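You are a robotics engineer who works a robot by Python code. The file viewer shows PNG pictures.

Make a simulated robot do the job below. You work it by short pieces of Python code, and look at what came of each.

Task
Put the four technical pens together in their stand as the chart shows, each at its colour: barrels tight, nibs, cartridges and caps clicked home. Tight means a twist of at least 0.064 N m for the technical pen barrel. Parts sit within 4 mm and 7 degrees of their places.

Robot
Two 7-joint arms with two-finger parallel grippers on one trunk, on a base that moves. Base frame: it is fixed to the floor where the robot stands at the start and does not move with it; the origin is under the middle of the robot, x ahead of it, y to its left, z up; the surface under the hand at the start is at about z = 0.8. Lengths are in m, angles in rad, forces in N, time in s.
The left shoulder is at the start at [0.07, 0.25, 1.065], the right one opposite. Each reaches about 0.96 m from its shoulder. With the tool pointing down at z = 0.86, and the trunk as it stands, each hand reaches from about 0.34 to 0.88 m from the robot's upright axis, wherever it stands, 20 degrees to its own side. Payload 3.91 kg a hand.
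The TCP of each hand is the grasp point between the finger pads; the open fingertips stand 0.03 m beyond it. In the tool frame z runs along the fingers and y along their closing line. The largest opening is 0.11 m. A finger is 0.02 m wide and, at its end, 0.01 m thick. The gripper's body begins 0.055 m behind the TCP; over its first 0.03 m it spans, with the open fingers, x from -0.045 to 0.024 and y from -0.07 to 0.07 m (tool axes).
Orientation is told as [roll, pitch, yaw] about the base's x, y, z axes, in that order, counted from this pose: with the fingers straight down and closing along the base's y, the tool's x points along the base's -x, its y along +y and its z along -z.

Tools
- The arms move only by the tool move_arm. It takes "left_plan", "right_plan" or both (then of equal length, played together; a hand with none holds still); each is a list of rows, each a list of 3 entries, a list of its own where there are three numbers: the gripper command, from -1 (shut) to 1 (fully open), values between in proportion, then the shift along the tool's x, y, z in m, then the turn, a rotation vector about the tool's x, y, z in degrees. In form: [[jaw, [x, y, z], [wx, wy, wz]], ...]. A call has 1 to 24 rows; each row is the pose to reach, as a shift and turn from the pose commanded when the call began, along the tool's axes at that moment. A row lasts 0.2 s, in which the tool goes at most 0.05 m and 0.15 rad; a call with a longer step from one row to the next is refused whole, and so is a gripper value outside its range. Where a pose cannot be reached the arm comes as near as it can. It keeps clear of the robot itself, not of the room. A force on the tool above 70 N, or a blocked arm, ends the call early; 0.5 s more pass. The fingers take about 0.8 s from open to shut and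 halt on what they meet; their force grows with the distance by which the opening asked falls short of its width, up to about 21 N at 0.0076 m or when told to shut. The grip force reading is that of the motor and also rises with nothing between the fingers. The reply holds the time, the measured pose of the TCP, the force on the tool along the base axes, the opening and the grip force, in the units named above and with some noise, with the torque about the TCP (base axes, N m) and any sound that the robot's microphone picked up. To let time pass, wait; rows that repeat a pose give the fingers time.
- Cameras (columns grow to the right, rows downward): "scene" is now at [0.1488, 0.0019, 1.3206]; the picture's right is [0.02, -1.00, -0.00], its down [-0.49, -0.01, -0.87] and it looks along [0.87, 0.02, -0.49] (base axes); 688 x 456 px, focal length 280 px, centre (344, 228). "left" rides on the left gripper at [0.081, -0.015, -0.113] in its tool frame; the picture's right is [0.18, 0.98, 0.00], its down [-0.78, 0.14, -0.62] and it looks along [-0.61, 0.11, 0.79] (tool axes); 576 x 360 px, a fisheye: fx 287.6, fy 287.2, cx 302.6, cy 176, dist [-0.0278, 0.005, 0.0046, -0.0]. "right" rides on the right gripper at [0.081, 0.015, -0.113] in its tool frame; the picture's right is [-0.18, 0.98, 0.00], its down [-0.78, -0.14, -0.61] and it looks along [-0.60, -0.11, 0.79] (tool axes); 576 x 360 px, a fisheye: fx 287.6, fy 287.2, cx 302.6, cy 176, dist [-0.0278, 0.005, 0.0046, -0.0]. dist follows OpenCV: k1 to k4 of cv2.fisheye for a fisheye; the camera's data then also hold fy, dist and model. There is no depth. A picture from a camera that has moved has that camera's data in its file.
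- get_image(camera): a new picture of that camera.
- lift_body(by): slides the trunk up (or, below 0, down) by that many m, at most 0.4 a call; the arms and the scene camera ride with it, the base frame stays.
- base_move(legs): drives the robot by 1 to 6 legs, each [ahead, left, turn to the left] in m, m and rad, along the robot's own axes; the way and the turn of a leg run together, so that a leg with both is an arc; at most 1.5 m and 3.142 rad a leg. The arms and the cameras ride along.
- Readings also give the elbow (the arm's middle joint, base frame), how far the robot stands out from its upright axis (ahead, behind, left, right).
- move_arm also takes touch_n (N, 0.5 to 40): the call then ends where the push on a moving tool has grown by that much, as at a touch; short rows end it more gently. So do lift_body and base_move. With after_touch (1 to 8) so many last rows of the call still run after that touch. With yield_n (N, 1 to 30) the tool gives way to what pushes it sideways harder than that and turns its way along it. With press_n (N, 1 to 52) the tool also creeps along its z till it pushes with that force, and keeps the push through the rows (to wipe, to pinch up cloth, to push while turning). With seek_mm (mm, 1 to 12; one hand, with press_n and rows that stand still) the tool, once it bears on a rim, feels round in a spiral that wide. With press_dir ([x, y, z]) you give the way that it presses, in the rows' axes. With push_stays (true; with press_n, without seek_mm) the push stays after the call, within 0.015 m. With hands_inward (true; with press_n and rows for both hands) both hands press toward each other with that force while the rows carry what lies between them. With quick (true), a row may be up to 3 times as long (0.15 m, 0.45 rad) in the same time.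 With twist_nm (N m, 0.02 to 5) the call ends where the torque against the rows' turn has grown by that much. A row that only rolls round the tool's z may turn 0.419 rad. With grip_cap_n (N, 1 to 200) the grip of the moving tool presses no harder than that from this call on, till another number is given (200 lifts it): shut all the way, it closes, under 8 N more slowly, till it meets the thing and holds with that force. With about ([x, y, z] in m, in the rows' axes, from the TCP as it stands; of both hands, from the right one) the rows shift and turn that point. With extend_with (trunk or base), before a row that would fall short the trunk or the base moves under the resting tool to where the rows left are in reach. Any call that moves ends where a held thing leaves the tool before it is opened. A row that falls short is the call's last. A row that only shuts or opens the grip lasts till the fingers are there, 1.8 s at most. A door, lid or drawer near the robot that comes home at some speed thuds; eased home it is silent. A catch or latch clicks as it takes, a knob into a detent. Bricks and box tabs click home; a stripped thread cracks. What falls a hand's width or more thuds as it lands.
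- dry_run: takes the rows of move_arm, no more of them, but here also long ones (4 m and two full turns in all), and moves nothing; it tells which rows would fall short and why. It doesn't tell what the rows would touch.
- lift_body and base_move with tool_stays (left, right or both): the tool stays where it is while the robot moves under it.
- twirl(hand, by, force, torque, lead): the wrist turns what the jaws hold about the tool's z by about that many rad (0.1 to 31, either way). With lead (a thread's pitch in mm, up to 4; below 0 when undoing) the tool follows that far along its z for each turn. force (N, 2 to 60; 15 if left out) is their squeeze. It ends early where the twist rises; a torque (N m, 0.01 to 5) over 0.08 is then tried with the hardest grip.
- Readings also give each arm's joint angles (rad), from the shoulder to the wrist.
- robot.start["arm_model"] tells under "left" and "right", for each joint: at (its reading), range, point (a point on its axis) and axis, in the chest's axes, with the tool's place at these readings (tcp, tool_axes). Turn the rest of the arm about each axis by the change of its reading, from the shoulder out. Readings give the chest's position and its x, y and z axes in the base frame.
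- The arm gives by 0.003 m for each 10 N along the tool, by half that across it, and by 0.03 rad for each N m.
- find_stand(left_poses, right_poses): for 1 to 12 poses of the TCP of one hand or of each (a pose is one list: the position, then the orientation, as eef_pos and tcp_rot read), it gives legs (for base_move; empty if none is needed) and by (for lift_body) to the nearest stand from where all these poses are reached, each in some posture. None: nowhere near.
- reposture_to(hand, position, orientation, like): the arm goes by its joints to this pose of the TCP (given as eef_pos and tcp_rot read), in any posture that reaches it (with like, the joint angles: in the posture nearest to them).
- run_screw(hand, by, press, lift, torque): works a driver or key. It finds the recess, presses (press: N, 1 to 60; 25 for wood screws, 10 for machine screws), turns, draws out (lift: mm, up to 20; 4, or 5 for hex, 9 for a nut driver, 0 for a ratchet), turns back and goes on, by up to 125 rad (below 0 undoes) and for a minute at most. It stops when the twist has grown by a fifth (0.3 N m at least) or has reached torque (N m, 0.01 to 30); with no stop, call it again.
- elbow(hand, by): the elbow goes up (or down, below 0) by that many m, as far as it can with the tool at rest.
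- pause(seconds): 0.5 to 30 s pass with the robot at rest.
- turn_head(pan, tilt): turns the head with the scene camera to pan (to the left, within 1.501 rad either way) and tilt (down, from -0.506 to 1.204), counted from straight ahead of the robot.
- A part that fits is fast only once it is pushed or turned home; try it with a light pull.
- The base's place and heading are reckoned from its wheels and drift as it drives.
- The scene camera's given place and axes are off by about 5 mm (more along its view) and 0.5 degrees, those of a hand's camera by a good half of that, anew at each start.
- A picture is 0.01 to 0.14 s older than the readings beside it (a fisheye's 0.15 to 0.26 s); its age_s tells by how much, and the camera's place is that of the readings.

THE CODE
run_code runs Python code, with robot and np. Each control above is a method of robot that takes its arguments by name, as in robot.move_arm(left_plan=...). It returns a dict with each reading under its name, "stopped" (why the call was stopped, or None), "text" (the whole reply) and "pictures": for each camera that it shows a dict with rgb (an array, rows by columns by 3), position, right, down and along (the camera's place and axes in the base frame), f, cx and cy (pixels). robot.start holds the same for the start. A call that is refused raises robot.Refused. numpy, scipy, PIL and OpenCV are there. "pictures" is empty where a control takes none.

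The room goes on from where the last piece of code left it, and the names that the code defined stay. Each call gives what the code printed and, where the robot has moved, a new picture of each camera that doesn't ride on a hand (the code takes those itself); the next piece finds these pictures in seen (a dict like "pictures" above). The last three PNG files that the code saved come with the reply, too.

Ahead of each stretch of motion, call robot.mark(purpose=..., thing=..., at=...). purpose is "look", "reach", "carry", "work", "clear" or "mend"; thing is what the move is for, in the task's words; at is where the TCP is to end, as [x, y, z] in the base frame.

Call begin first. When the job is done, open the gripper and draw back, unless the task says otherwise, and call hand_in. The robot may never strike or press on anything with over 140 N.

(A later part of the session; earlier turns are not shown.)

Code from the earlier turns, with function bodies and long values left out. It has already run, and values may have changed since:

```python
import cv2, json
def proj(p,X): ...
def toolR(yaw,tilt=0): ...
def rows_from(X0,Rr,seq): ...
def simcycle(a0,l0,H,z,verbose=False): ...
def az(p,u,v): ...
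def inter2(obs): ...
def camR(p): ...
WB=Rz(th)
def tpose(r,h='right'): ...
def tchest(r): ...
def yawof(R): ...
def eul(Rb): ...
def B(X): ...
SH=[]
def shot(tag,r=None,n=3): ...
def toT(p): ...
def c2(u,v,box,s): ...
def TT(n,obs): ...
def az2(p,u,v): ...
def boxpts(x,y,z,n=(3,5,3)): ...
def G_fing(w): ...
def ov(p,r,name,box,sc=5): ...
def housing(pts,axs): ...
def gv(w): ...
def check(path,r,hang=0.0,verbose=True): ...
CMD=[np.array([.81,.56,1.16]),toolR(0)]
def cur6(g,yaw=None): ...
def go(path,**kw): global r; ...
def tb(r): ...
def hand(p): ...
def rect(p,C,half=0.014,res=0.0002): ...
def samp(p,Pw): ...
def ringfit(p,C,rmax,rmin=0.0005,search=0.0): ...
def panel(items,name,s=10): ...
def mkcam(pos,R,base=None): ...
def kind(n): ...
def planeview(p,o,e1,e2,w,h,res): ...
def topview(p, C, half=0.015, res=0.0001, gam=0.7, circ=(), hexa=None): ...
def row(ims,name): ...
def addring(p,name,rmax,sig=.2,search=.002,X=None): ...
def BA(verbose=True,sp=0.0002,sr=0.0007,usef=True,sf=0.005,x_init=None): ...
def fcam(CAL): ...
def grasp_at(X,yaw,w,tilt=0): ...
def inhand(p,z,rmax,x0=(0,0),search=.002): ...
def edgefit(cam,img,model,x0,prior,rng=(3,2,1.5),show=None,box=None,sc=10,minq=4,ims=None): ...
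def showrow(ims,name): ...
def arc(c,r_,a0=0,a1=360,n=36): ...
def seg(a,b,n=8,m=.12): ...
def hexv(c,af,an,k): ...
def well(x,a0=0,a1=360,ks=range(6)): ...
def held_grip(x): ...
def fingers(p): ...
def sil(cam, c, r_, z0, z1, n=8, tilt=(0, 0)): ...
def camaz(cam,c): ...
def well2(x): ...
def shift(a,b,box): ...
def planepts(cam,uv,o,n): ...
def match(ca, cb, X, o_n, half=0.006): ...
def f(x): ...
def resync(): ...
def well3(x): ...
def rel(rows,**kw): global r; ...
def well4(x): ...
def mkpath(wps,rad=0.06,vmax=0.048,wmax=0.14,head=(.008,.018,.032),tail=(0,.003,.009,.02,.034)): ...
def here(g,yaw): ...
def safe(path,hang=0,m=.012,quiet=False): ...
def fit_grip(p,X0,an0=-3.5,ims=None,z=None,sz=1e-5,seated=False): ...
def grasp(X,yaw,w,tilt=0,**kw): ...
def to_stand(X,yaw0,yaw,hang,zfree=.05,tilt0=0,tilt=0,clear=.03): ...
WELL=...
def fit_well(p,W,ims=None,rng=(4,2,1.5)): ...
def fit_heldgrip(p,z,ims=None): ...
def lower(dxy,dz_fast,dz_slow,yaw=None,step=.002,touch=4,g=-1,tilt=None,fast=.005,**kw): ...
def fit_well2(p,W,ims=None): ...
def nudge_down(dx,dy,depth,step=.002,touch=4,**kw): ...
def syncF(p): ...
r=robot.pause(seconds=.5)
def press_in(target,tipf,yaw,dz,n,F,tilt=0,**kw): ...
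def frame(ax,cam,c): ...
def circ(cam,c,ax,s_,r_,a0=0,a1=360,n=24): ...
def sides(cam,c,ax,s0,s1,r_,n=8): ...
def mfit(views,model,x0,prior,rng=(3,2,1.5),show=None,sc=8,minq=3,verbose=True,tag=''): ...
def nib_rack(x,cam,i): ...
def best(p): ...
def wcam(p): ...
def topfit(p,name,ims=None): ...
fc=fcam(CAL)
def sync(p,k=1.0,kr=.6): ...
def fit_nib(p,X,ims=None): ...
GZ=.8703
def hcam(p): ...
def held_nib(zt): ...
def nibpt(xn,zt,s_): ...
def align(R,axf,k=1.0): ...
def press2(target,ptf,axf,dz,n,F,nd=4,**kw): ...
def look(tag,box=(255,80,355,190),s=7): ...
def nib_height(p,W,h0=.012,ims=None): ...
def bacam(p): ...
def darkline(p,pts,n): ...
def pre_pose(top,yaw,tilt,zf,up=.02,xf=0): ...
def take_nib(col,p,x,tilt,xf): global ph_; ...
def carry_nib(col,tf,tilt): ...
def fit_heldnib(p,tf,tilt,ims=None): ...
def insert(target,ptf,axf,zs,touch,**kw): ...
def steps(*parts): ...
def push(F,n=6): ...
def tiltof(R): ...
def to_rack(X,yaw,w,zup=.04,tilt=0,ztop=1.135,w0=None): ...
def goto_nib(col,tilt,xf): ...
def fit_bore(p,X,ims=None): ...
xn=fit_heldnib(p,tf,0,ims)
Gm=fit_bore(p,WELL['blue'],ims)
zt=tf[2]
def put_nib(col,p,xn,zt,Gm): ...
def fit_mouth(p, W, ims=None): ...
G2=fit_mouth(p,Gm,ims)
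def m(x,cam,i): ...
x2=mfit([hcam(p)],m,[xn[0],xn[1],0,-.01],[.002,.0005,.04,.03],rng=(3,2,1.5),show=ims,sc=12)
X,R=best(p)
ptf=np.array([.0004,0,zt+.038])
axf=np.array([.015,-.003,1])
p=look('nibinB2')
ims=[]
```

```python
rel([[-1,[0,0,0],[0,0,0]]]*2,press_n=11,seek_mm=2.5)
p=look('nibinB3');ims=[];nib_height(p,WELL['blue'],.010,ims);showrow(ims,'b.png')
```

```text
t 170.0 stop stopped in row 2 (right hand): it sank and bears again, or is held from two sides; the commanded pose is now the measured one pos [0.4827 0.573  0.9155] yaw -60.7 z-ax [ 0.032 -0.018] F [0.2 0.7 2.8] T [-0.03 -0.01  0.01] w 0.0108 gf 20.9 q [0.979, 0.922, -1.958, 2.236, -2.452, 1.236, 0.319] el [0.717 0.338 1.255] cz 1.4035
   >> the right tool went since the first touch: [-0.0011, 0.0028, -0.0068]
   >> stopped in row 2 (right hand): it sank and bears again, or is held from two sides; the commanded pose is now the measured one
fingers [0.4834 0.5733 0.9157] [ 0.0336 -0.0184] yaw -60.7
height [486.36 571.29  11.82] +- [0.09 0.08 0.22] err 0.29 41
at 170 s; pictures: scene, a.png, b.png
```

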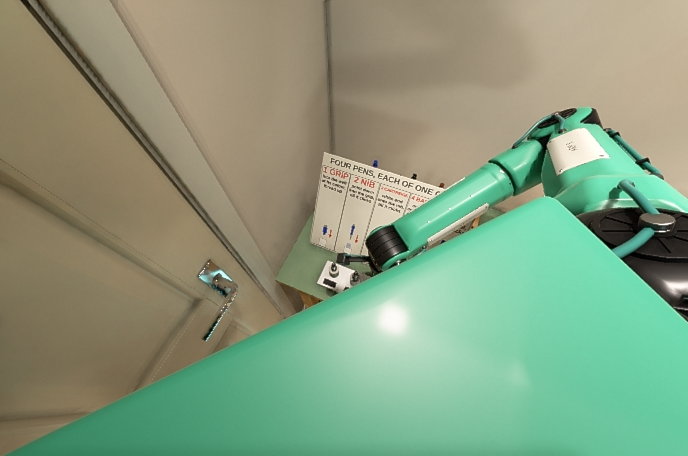

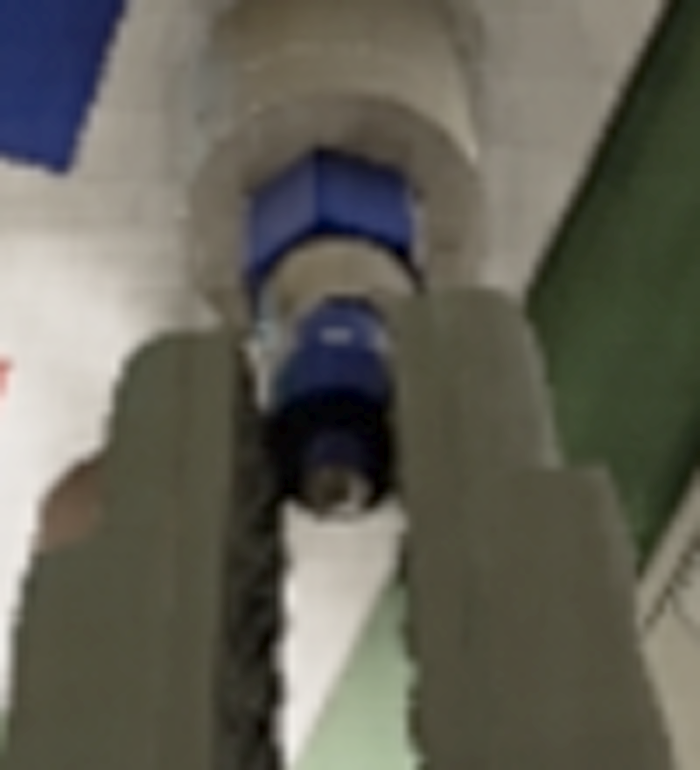

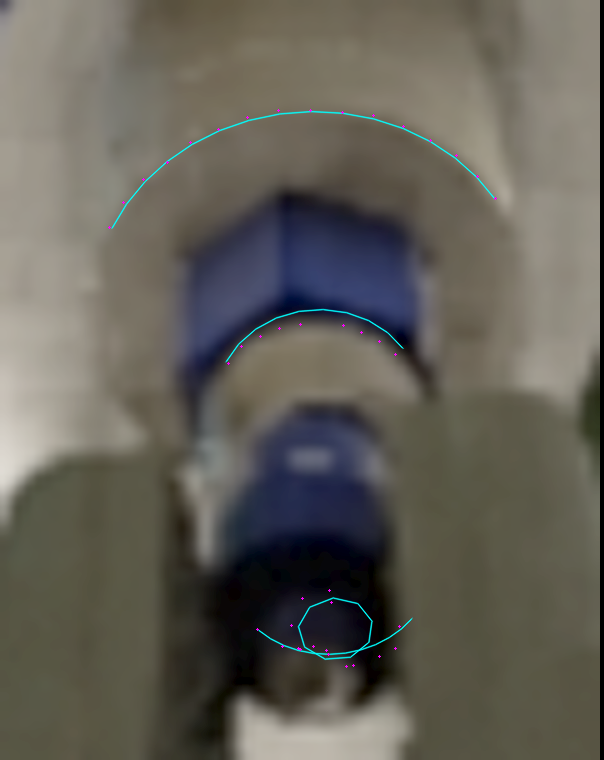

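```python
sync(p,kr=1)
robot.mark(purpose="mend",thing="blue nib, grip anew",at=B([.4867,.5716,.9045]))
X1=np.array([.4867,.5716,.9045]);Xm=np.r_[X1[:2],.911]
seq=[(gv(.023),CMD[0],CMD[1]),(gv(.023),Xm,toolR(-60.5)),(gv(.023),X1,toolR(-60.5)),(gv(.023),X1,toolR(-60.5))]
rel(rows_from(CMD[0],CMD[1],seq));CMD[0]=X1;CMD[1]=toolR(-60.5)
p=look('nibinB4');ims=[];nib_height(p,WELL['blue'],.011,ims);showrow(ims,'b.png')
```

```text
t 171.9 stop None pos [0.4861 0.5717 0.9045] yaw -60.7 z-ax [0.005 0.001] F [ 0.5 -1.2  0. ] T [ 0.01 -0.   -0.01] w 0.0229 gf 0.1 q [0.963, 0.939, -1.958, 2.208, -2.456, 1.171, 0.291] el [0.715 0.329 1.254] cz 1.4036
fingers [0.4877 0.5727 0.9051] [0.0063 0.    ] yaw -60.7
height [486.97 573.    14.5 ] +- [0.08 0.08 0.15] err 0.35 43
at 172 s; pictures: scene, a.png, b.png
```

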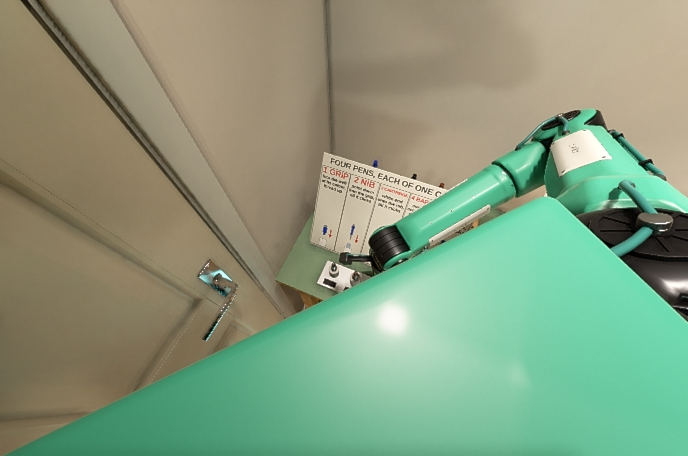

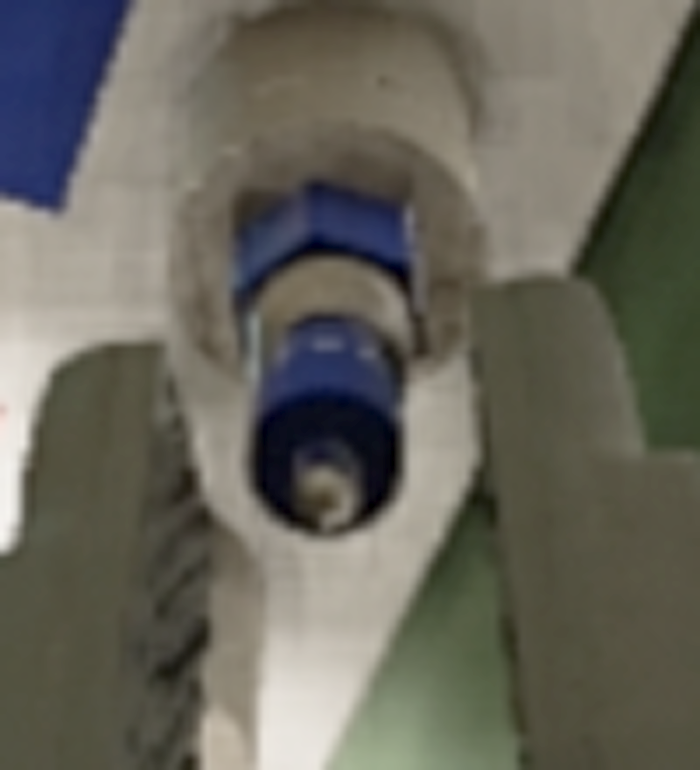

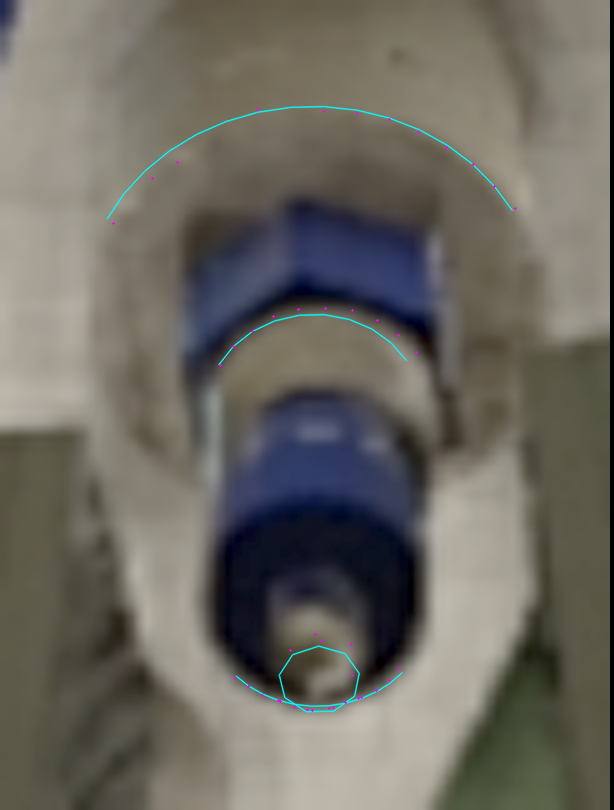

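```python
sync(p,kr=.7)
X1=np.array([.4870,.5729,.9092])
seq=[(gv(.023),X1,toolR(-60.5)),(-1,X1,toolR(-60.5))]
rel(rows_from(CMD[0],CMD[1],seq));CMD[0]=X1;CMD[1]=toolR(-60.5)
p=look('nibinB5');ims=[];hh=nib_height(p,WELL['blue'],.0135,ims);showrow(ims,'b.png')
```

```text
t 172.6 stop None pos [0.4834 0.5722 0.9076] yaw -60.1 z-ax [-0.004 -0.002] F [-0.3 -0.2  0.9] T [0.03 0.01 0.  ] w 0.0107 gf 21.3 q [0.97, 0.942, -1.957, 2.215, -2.438, 1.171, 0.278] el [0.717 0.33  1.257] cz 1.4036
fingers [0.4852 0.5722 0.9082] [-0.0029 -0.003 ] yaw -60.2
height [484.52 572.02  14.42] +- [0.08 0.08 0.15] err 0.40 43
at 173 s; pictures: scene, a.png, b.png
```

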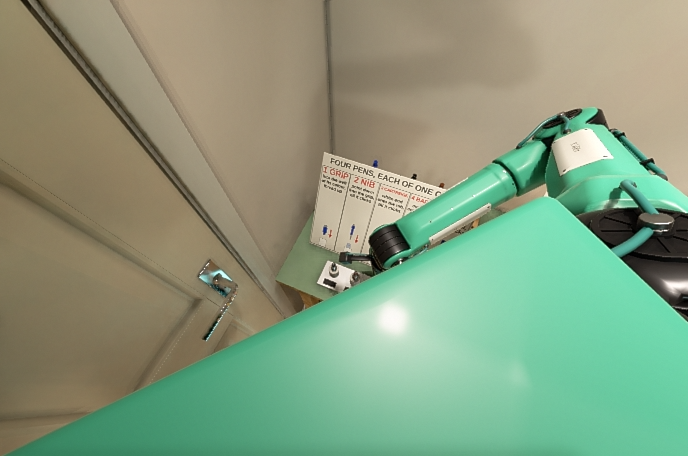

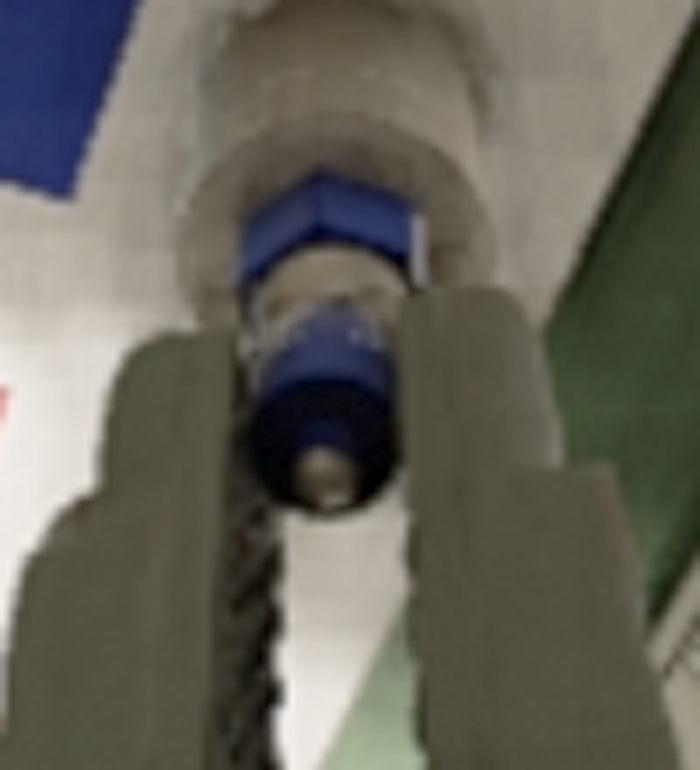

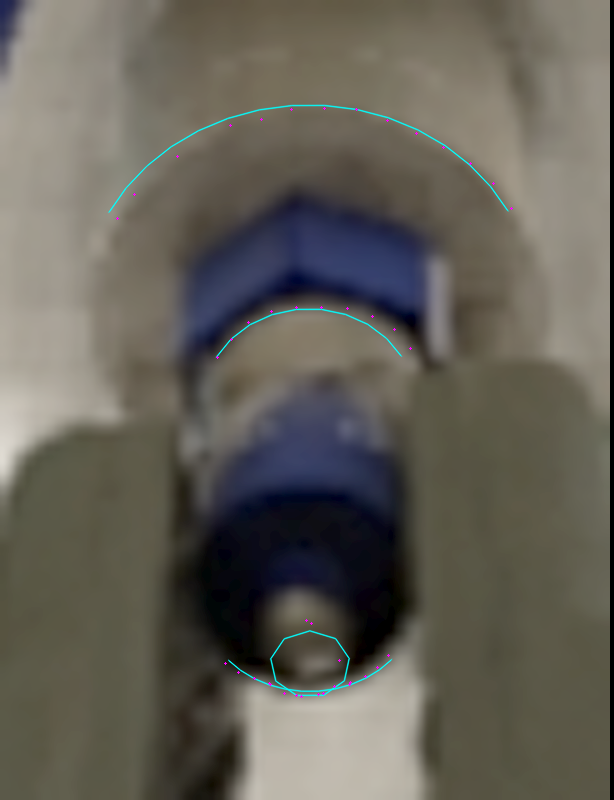

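```python
robot.mark(purpose="work",thing="blue nib into its grip till it clicks",at=B([.4867,.5716,.904]))
def jiggle(F,c=(0,0),rad=.001,n=6,tail=3):
    rows=[[-1,[c[0],c[1],0.],[0,0,0]]]*2+[[-1,[float(c[0]+rad*np.cos(t)),float(c[1]+rad*np.sin(t)),0.],[0,0,0]] for t in np.linspace(0,2*np.pi,n+1)[:-1]]+[[-1,[c[0],c[1],0.],[0,0,0]]]*tail
    return rel(rows,press_n=F,press_dir=[float(v) for v in CMD[1].T@[0,0,-1.]])
jiggle(8,(0.,-.0007))
p=look('nibinB6');ims=[];hh=nib_height(p,WELL['blue'],.012,ims);showrow(ims,'b.png')
```

```text
t 175.0 stop None pos [0.4832 0.5722 0.9073] yaw -60.3 z-ax [-0.007  0.   ] F [-0.1  0.9  7.4] T [0.06 0.   0.  ] w 0.0106 gf 20.9 q [0.967, 0.942, -1.953, 2.213, -2.442, 1.169, 0.276] el [0.716 0.327 1.255] cz 1.4036
fingers [0.4854 0.5726 0.9079] [-0.0051 -0.0002] yaw -60.3
height [484.6  572.51  14.02] +- [0.09 0.08 0.17] err 0.47 45
at 175 s; pictures: scene, a.png, b.png
```

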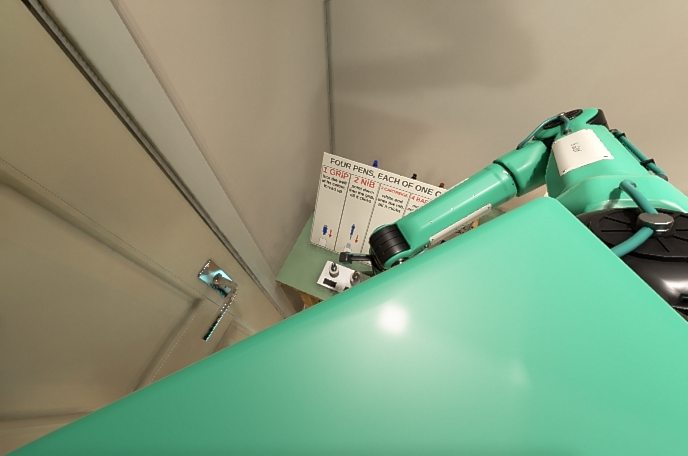

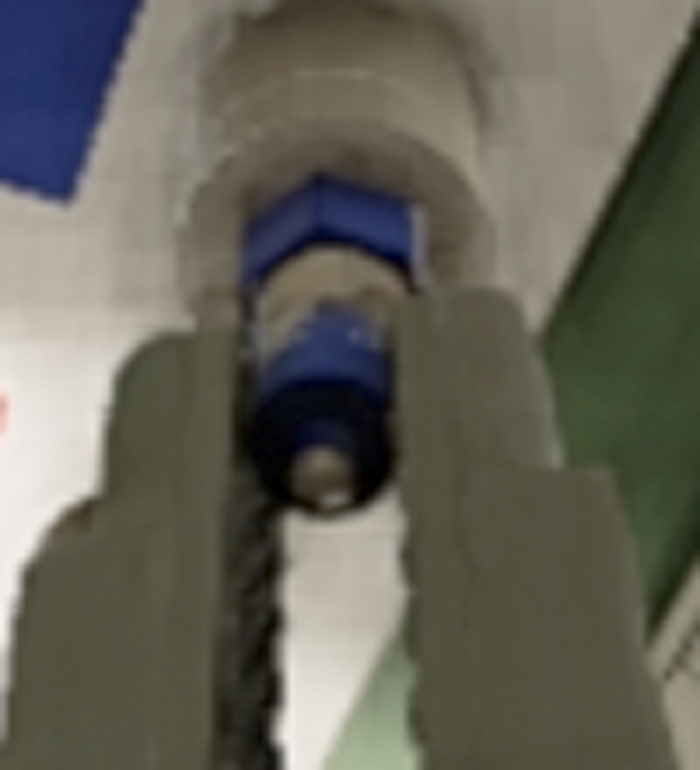

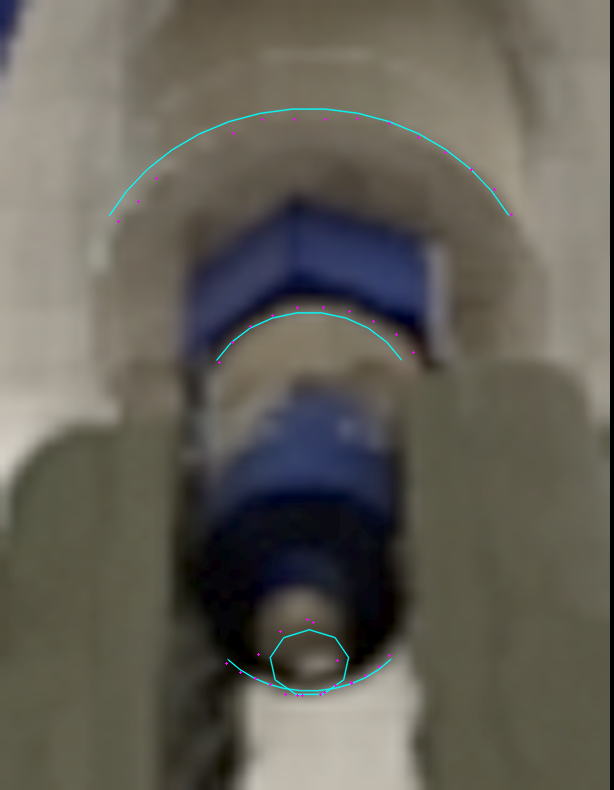

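```python
S={p_['tag']:p_ for p_ in SH}
def panel2(tags,box,name,s=10,marks=()):
    ims=[]
    for t in tags:
        p_=S[t] if isinstance(t,str) else t
        im=cv2.resize(p_['rgb'][box[1]:box[3],box[0]:box[2]],None,fx=s,fy=s,interpolation=cv2.INTER_CUBIC);im=(255*(im/255.)**.55).astype(np.uint8)
        for M in marks:
            u=proj(fc,M);cv2.polylines(im,[(((u-box[:2]+.5)*s-.5)*16).astype(np.int32)],False,(255,0,0),1,cv2.LINE_AA,4)
        ims.append(im)
    showrow(ims,name)
axis=np.array([[0,0,z] for z in np.linspace(.012,.075,10)])
panel2(['nibinB2','nibinB4','nibinB6','nibinN'],(282,98,324,162),'a.png',10,[axis])
```

```text
at 175 s; pictures: a.png
```

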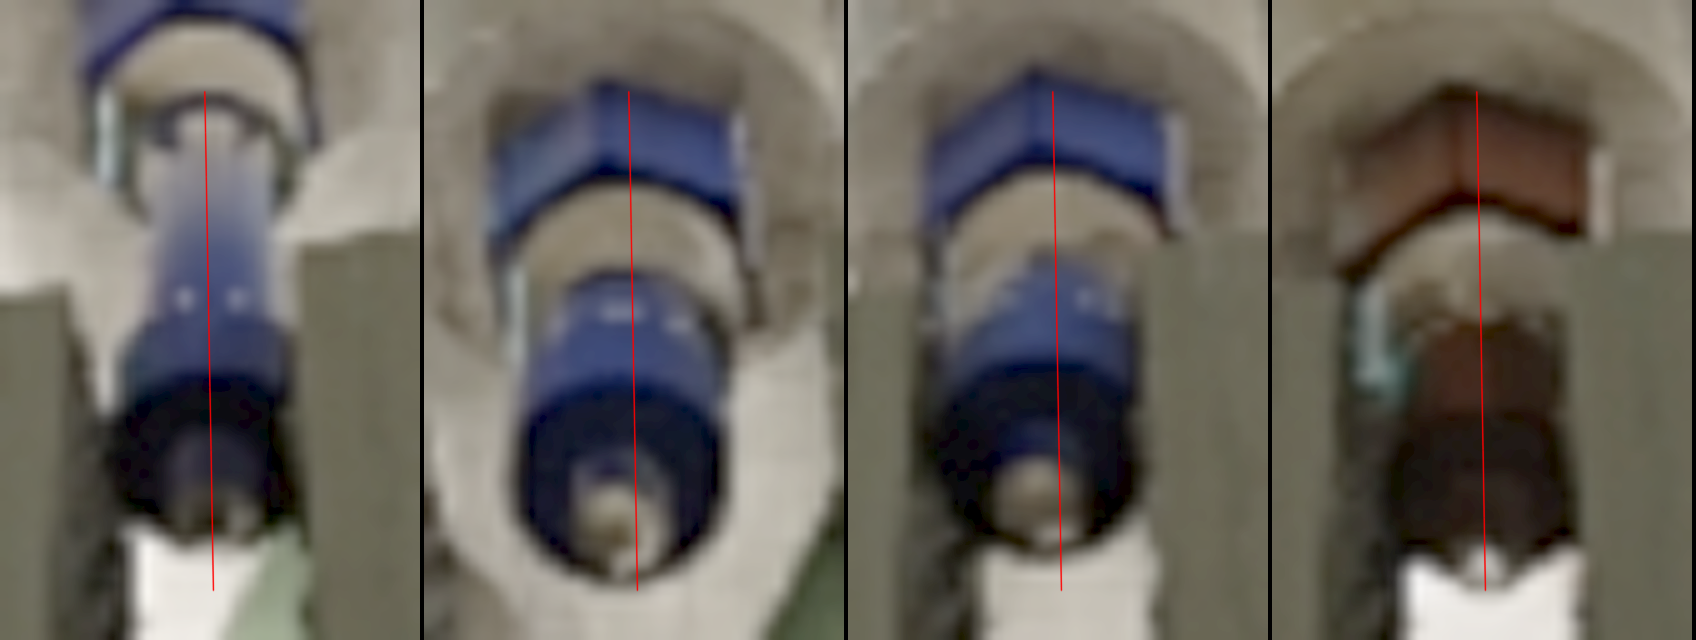

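```python
rel([[-1,[0,0,-.004],[0,0,0]],[-1,[0,.001,-.0045],[0,0,0]],[-1,[0,.001,-.0045],[0,0,0]],[-1,[0,.001,-.0045],[0,0,0]]])
p=look('nibinB7');panel2([S['nibinB6'],p],(282,98,324,162),'a.png',10,[axis])
```

```text
t 175.9 stop None pos [0.4857 0.5729 0.9103] yaw -60.1 z-ax [-0.008 -0.004] F [-0.9 -0.8 -0.7] T [ 0.03  0.1  -0.01] w 0.0106 gf 21.1 q [0.97, 0.944, -1.951, 2.217, -2.433, 1.171, 0.272] el [0.718 0.326 1.256] cz 1.4036
fingers [0.4864 0.5733 0.9109] [-0.0066 -0.0041] yaw -60.2
at 176 s; pictures: scene, a.png
```

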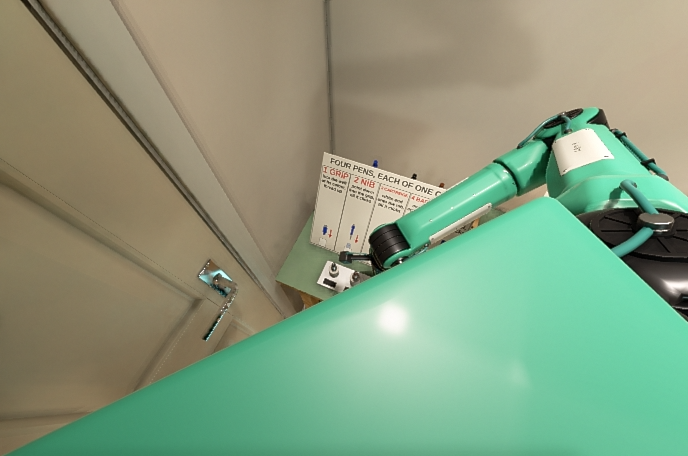

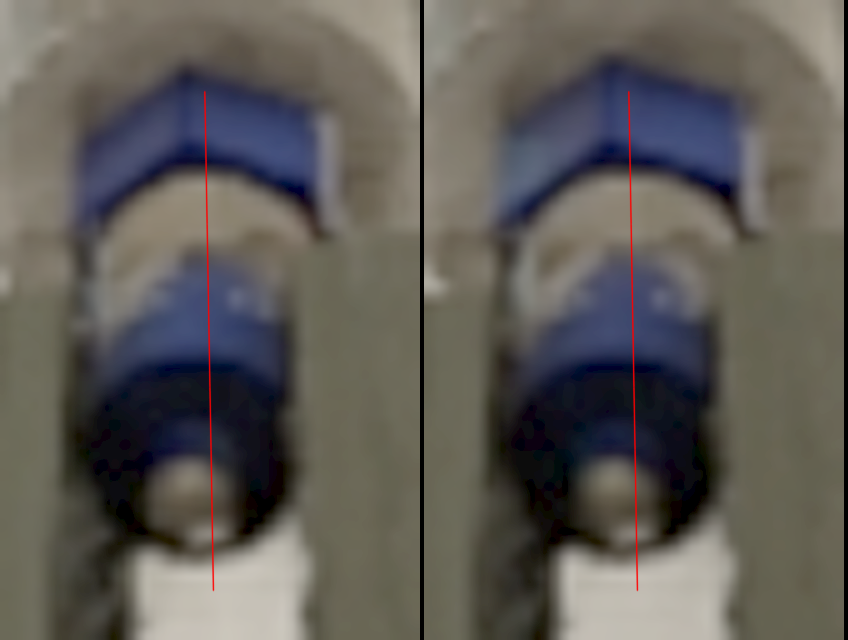

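```python
ims=[];W2=fit_well2(p,WELL['blue'],ims);X,R=best(p);print('well in fingers',R.T@(W2-X))
def m(x,cam,i):
    c=[x[0],x[1],.0235];ax=[x[2],x[3],1]
    return [circ(cam,c,ax,0,.0059,115,250,14),circ(cam,c,ax,0,.0059,-70,70,12),circ(cam,c,ax,-.0063,.0022,0,360,12)]
x2=mfit([hcam(p)],m,[0,-.001,0,.04],[.002,.001,.03,.03],rng=(3,2,1.5),show=ims,sc=12);showrow(ims,'b.png')
sync(p,kr=1)
insert(W2,np.array([x2[0],x2[1],.0235]),[0,.04,1],[0,0]+steps((.013,.0016)),10)
p=look('nibinB8');ims=[];hh=nib_height(p,WELL['blue'],.012,ims);showrow(ims,'c.png')
```

```text
well [0.4864 0.5722 0.8485 0.8121 0.0148] err 0.17 47
well in fingers [-0.0009799  -0.00009882  0.06236044]
 [  0.35  -1.   -32.62  39.82] +- [ 0.06  0.07 12.89 16.45] err 0.23 27
t 177.7 stop stopped in row 6 (right hand): the force on the tool changed by as much as was asked; the commanded pose now lies on the row's line, as far along as the tool got pos [0.4887 0.5727 0.9096] yaw -60.1 z-ax [-0.037 -0.011] F [-0.1  0.   1.5] T [ 0.15  0.04 -0.02] w 0.0106 gf 20.7 q [0.976, 0.953, -1.944, 2.204, -2.389, 1.148, 0.237] el [0.717 0.325 1.259] cz 1.4035
   >> stopped in row 6 (right hand): the force on the tool changed by as much as was asked; the commanded pose now lies on the row's line, as far along as the tool got
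fingers [0.489  0.5731 0.9098] [-0.0352 -0.0105] yaw -60.2
height [487.24 572.33  15.54] +- [0.07 0.08 0.15] err 0.34 46
at 178 s; pictures: scene, b.png, a.png, c.png
```

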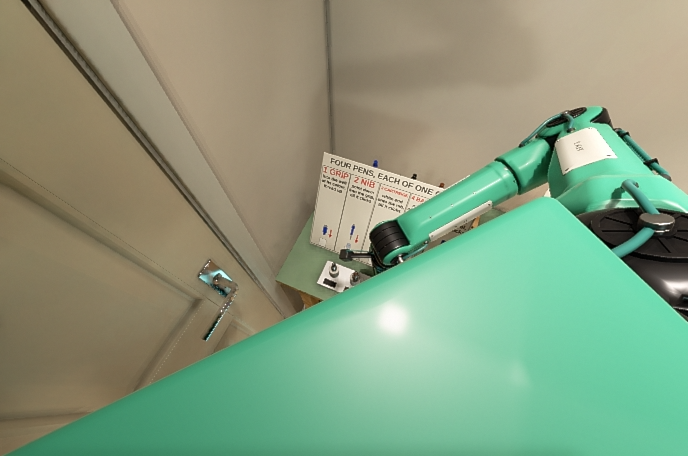

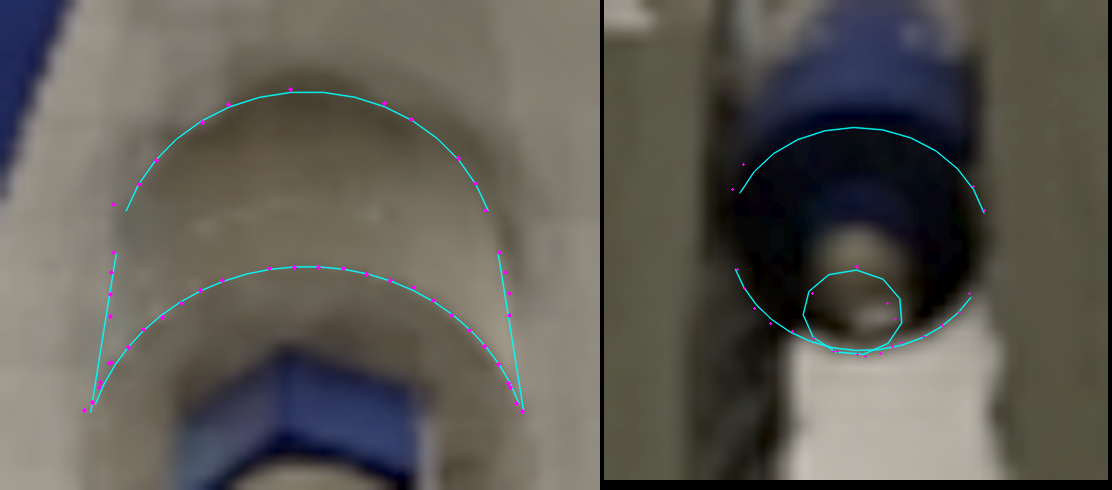

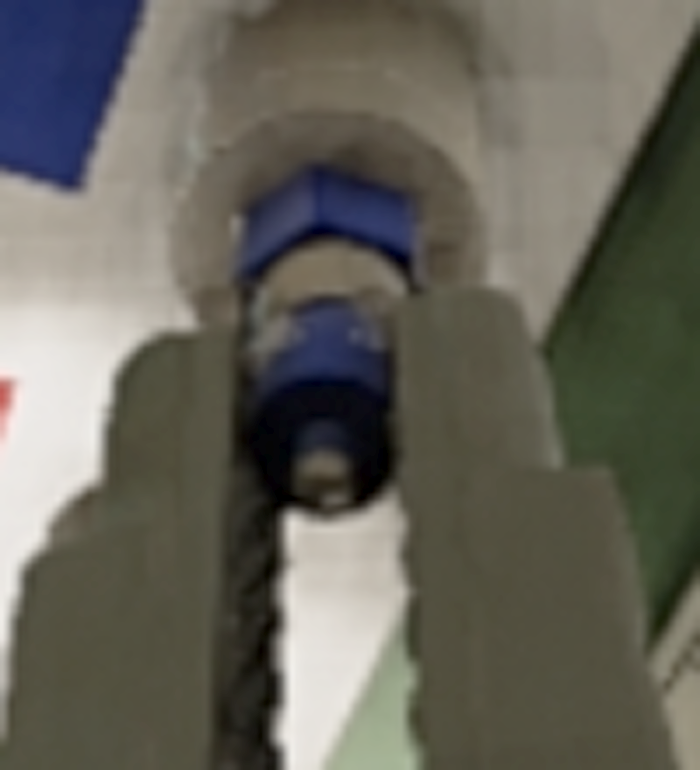

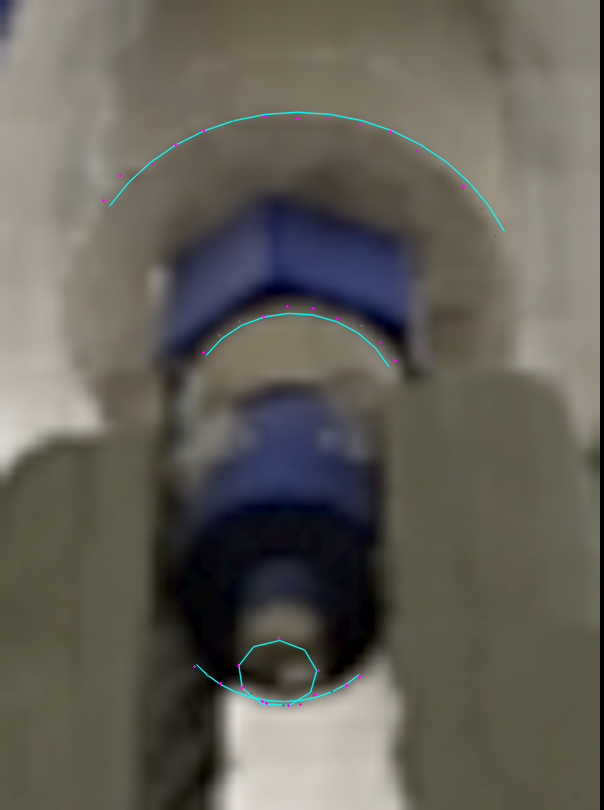

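```python
sync(p,kr=1)
robot.mark(purpose="mend",thing="blue nib, let it settle",at=B([.487,.5723,.9095]))
X1=np.array([.4872,.5723,.9095])
seq=[(gv(.021),CMD[0],CMD[1]),(gv(.021),X1,toolR(-60.5)),(gv(.021),X1,toolR(-60.5)),(gv(.021),X1,toolR(-60.5))]
rel(rows_from(CMD[0],CMD[1],seq));CMD[0]=X1;CMD[1]=toolR(-60.5)
p=look('nibinB9');ims=[];hh=nib_height(p,WELL['blue'],.013,ims);panel2([S['nibinB4'],p],(278,92,328,162),'b.png',12,[axis])
```

```text
t 178.7 stop None pos [0.4867 0.5695 0.9089] yaw -60.7 z-ax [ 0.005 -0.002] F [0.4 0.3 0.5] T [0.   0.01 0.  ] w 0.0206 gf 0.1 q [0.96, 0.946, -1.946, 2.218, -2.447, 1.183, 0.286] el [0.715 0.326 1.256] cz 1.4036
fingers [0.4875 0.5705 0.9097] [ 0.0045 -0.0027] yaw -60.7
height [487.3  571.97  15.73] +- [0.08 0.08 0.18] err 0.50 42
at 179 s; pictures: scene, a.png, b.png
```

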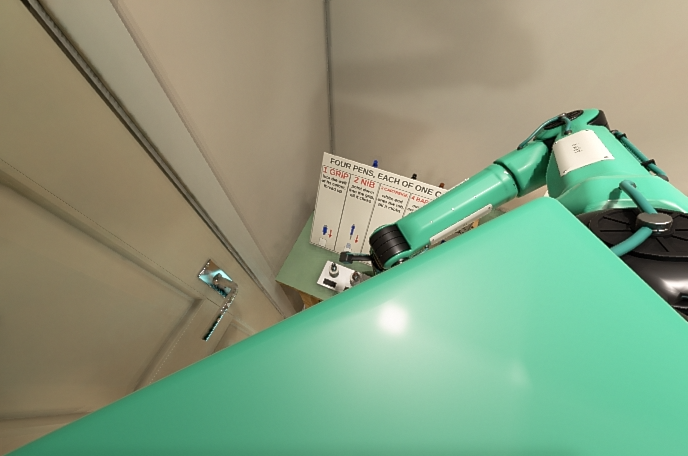

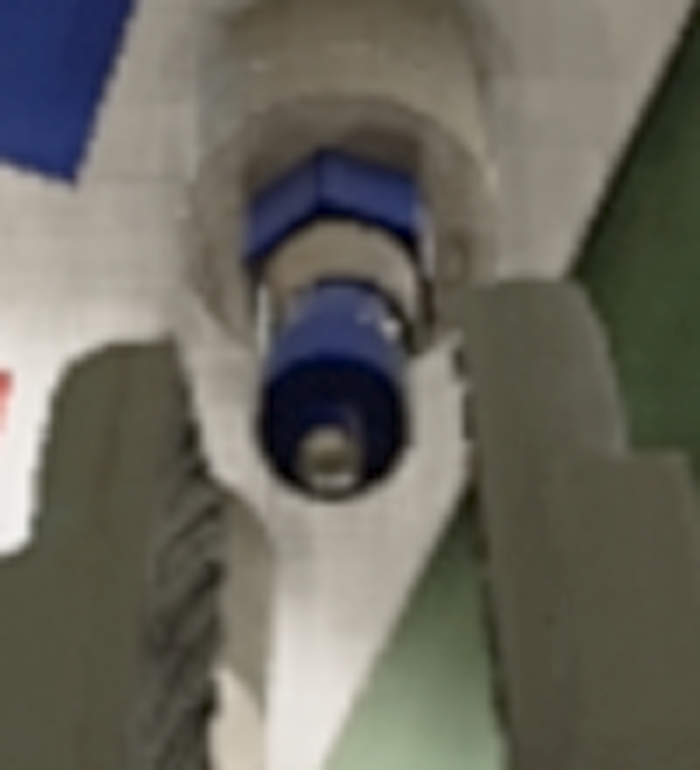

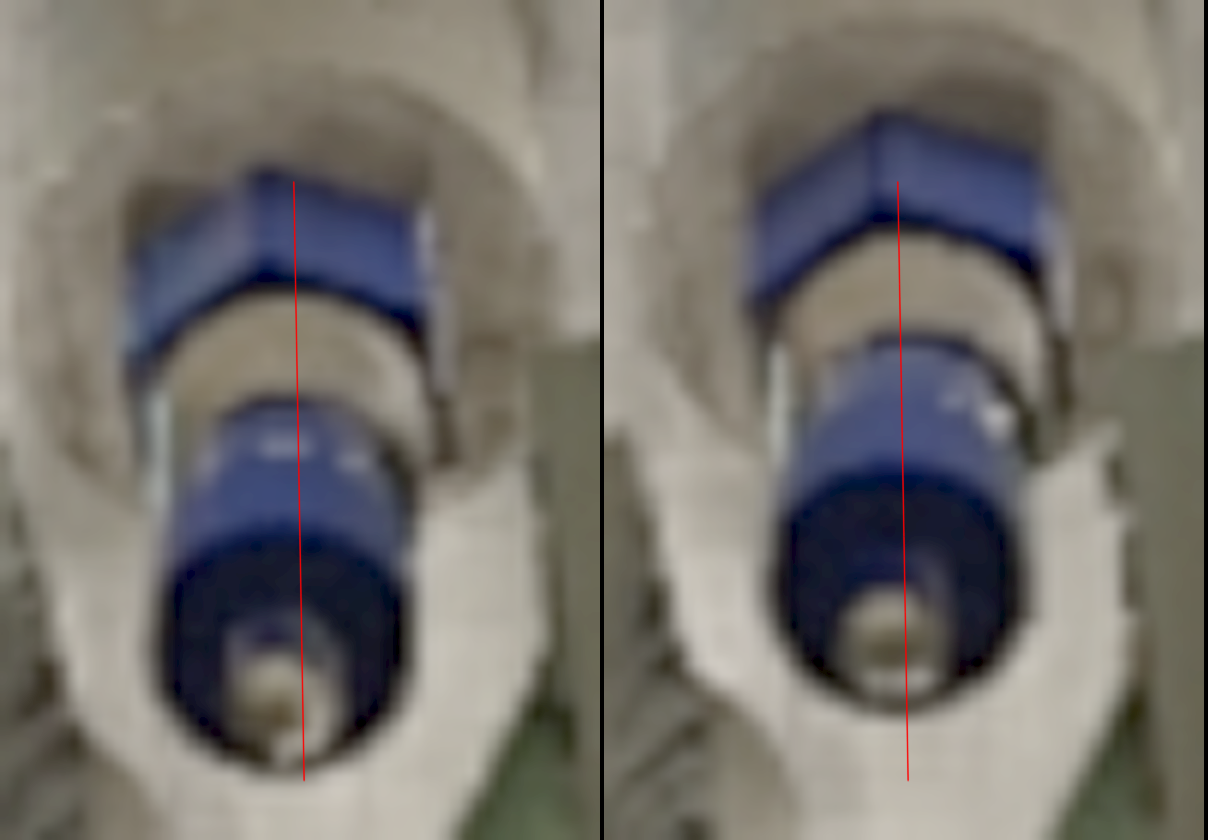

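```python
sync(p,kr=.7)
X1=np.array([.4873,.5720,.9172])
seq=[(gv(.016),X1,toolR(-60.5)),(gv(.016),X1,toolR(-60.5)),(-1,X1,toolR(-60.5))]
rel(rows_from(CMD[0],CMD[1],seq),grip_cap_n=8);CMD[0]=X1;CMD[1]=toolR(-60.5)
p=look('nibinB10');panel2([S['nibinB4'],p],(278,85,328,162),'b.png',11,[axis])
```

```text
t 179.9 stop None pos [0.4849 0.5717 0.916 ] yaw -60.2 z-ax [ 0.002 -0.004] F [ 1.  -1.1  2.2] T [-0.04 -0.06  0.01] w 0.0111 gf 10.4 q [0.972, 0.949, -1.941, 2.236, -2.433, 1.197, 0.278] el [0.714 0.326 1.258] cz 1.4036
fingers [0.4857 0.5721 0.917 ] [ 0.0041 -0.0059] yaw -60.3
at 180 s; pictures: scene, a.png, b.png
```

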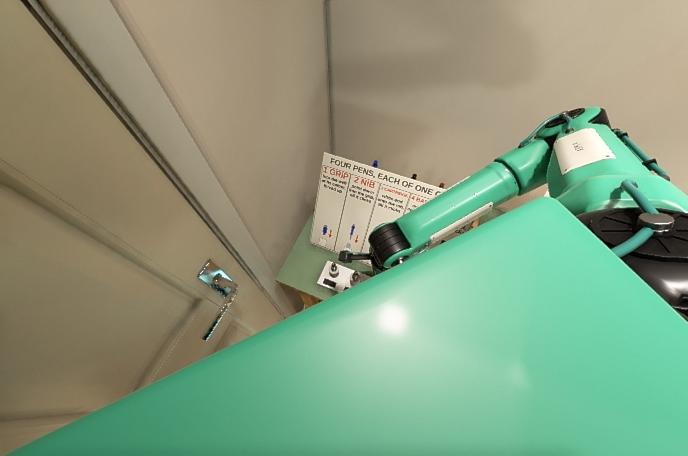

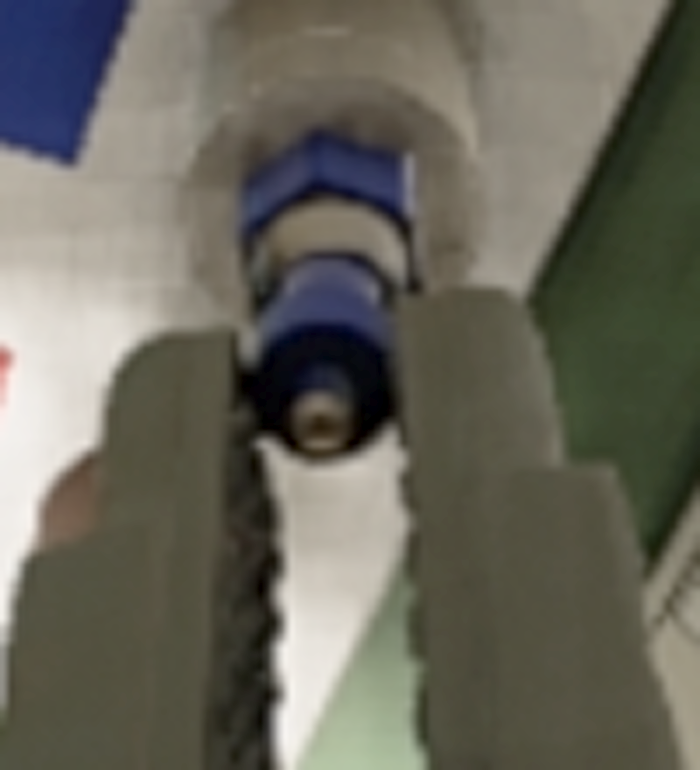

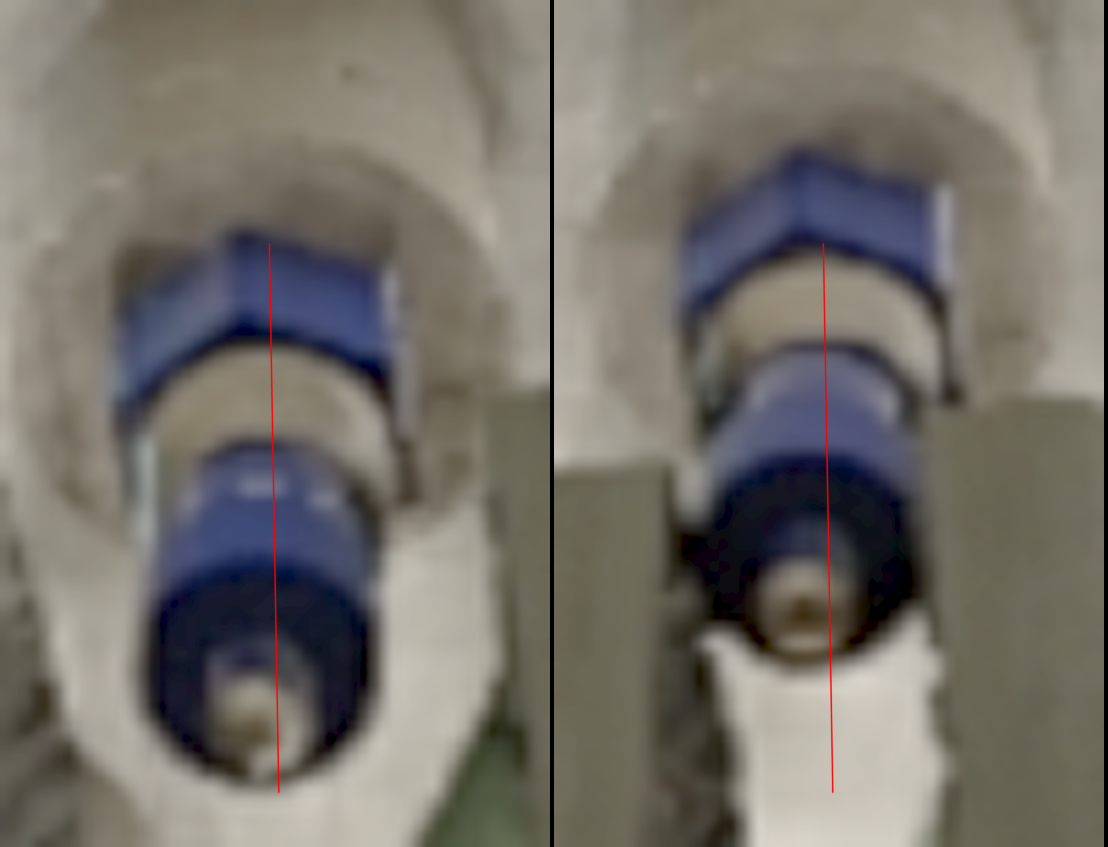

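```python
W2=fit_well2(p,WELL['blue']);X,R=best(p);wf=R.T@(W2-X);print('well in fingers',wf)
pts=[(0,.001),(0,.002),(.0016,.0016),(.002,.0004),(.0012,.0018),(0,.0026),(-.0016,.0018),(-.002,.0004),(-.0008,.0008),(0,.0005)]
rel([[-1,[float(wf[0]+a),float(wf[1]+b),0.],[0,0,0]] for a,b in pts],press_n=3)
p=look('nibinB11');panel2([S['nibinB4'],p],(278,85,328,162),'b.png',11,[axis])
```

```text
well [0.4861 0.5719 0.8485 0.8121 0.0148] err 0.19 49
well in fingers [0.00014872 0.0001993  0.06845626]
t 182.2 stop None pos [0.4856 0.5722 0.9164] yaw -60.2 z-ax [ 0.002 -0.004] F [ 0.1 -0.5  3. ] T [-0.04  0.02  0.  ] w 0.0111 gf 9.4 q [0.97, 0.951, -1.937, 2.234, -2.429, 1.196, 0.272] el [0.718 0.325 1.261] cz 1.4036
fingers [0.487  0.5726 0.9175] [ 0.0022 -0.0051] yaw -60.2
at 182 s; pictures: scene, a.png, b.png
```

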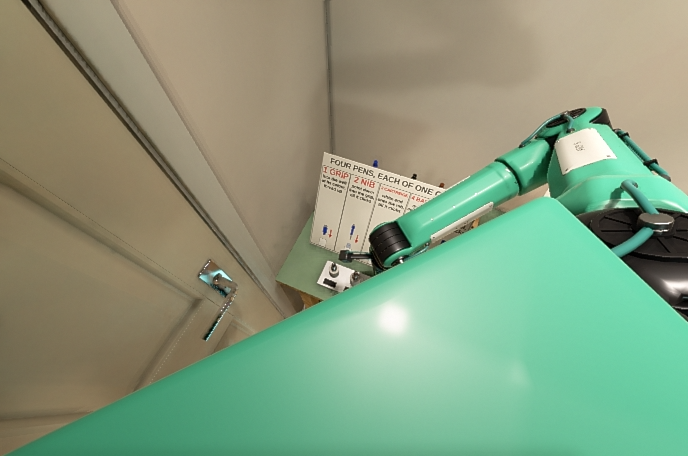

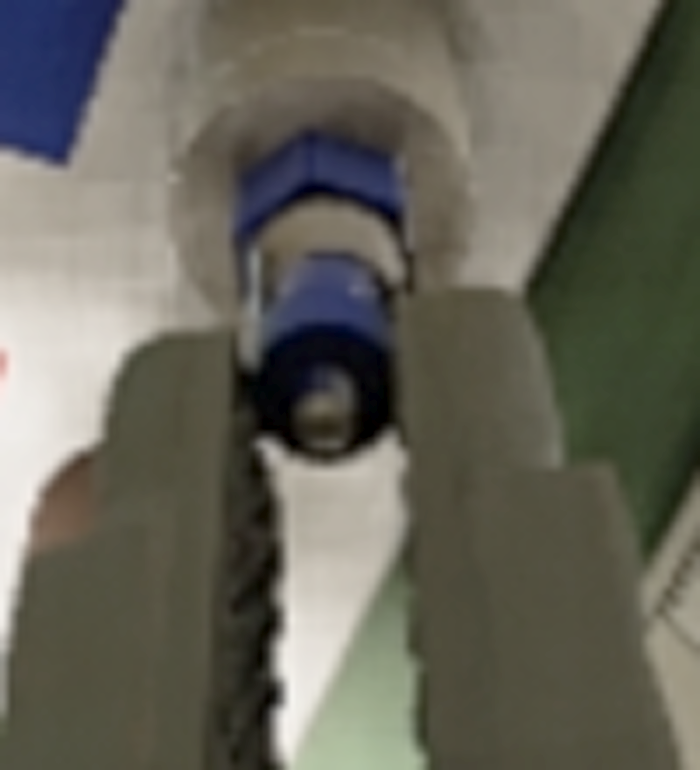

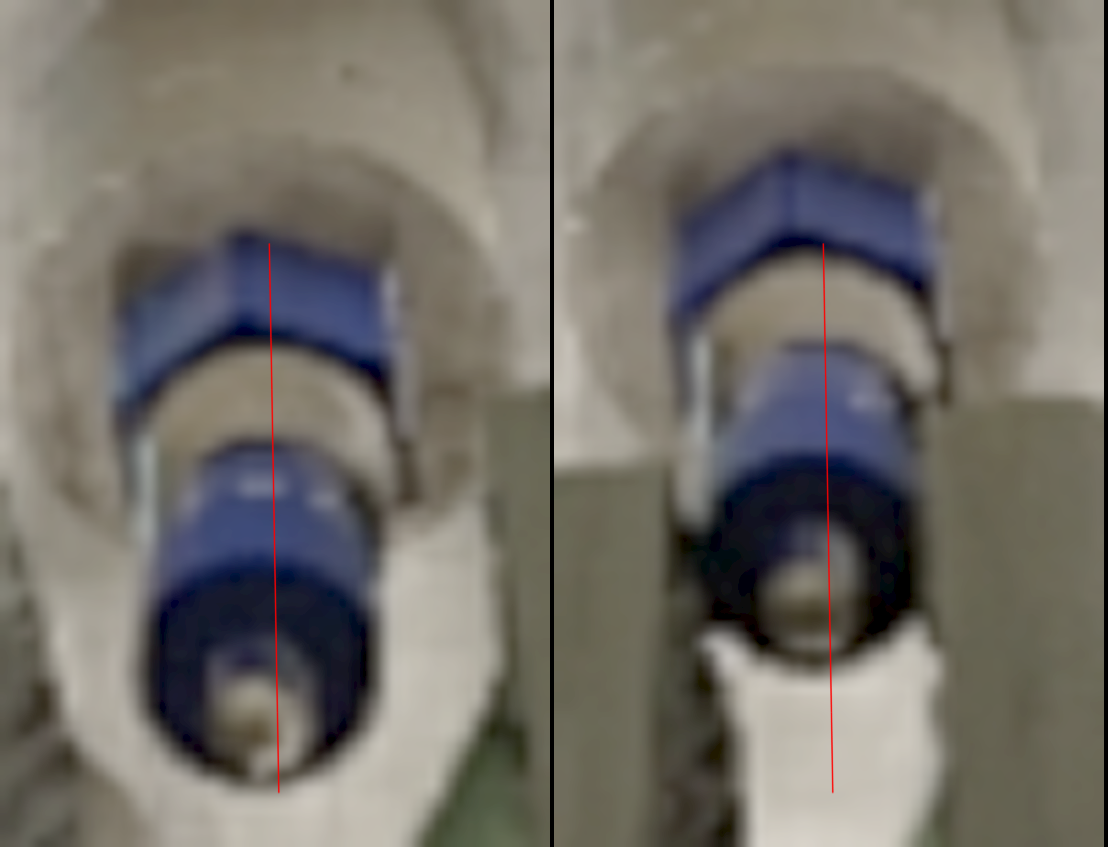

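```python
def toolF(): 
    R=tpose(r)[1];return (R.T@(WB.T@np.array(r.get('right_mean force',r['right_wrist_force'])))).round(1)
rel([[-1,[0.,b,0.],[0,0,0]] for b in(.001,.0018,.0025,.003,.003,.003)],press_n=2);print(toolF())
p=look('nibinB12');panel2([S['nibinB4'],p],(278,85,328,162),'b.png',11,[axis])
```

```text
t 183.6 stop None pos [0.4882 0.5728 0.9183] yaw -60.1 z-ax [-0.004 -0.008] F [-2.3 -2.5  2.4] T [-0.11  0.1   0.04] w 0.0111 gf 10.1 q [0.974, 0.953, -1.936, 2.231, -2.416, 1.192, 0.262] el [0.719 0.325 1.258] cz 1.4035
[-0.7 -2.6 -2.7]
fingers [0.4888 0.5735 0.9182] [-0.0028 -0.0083] yaw -60.2
at 184 s; pictures: scene, a.png, b.png
```

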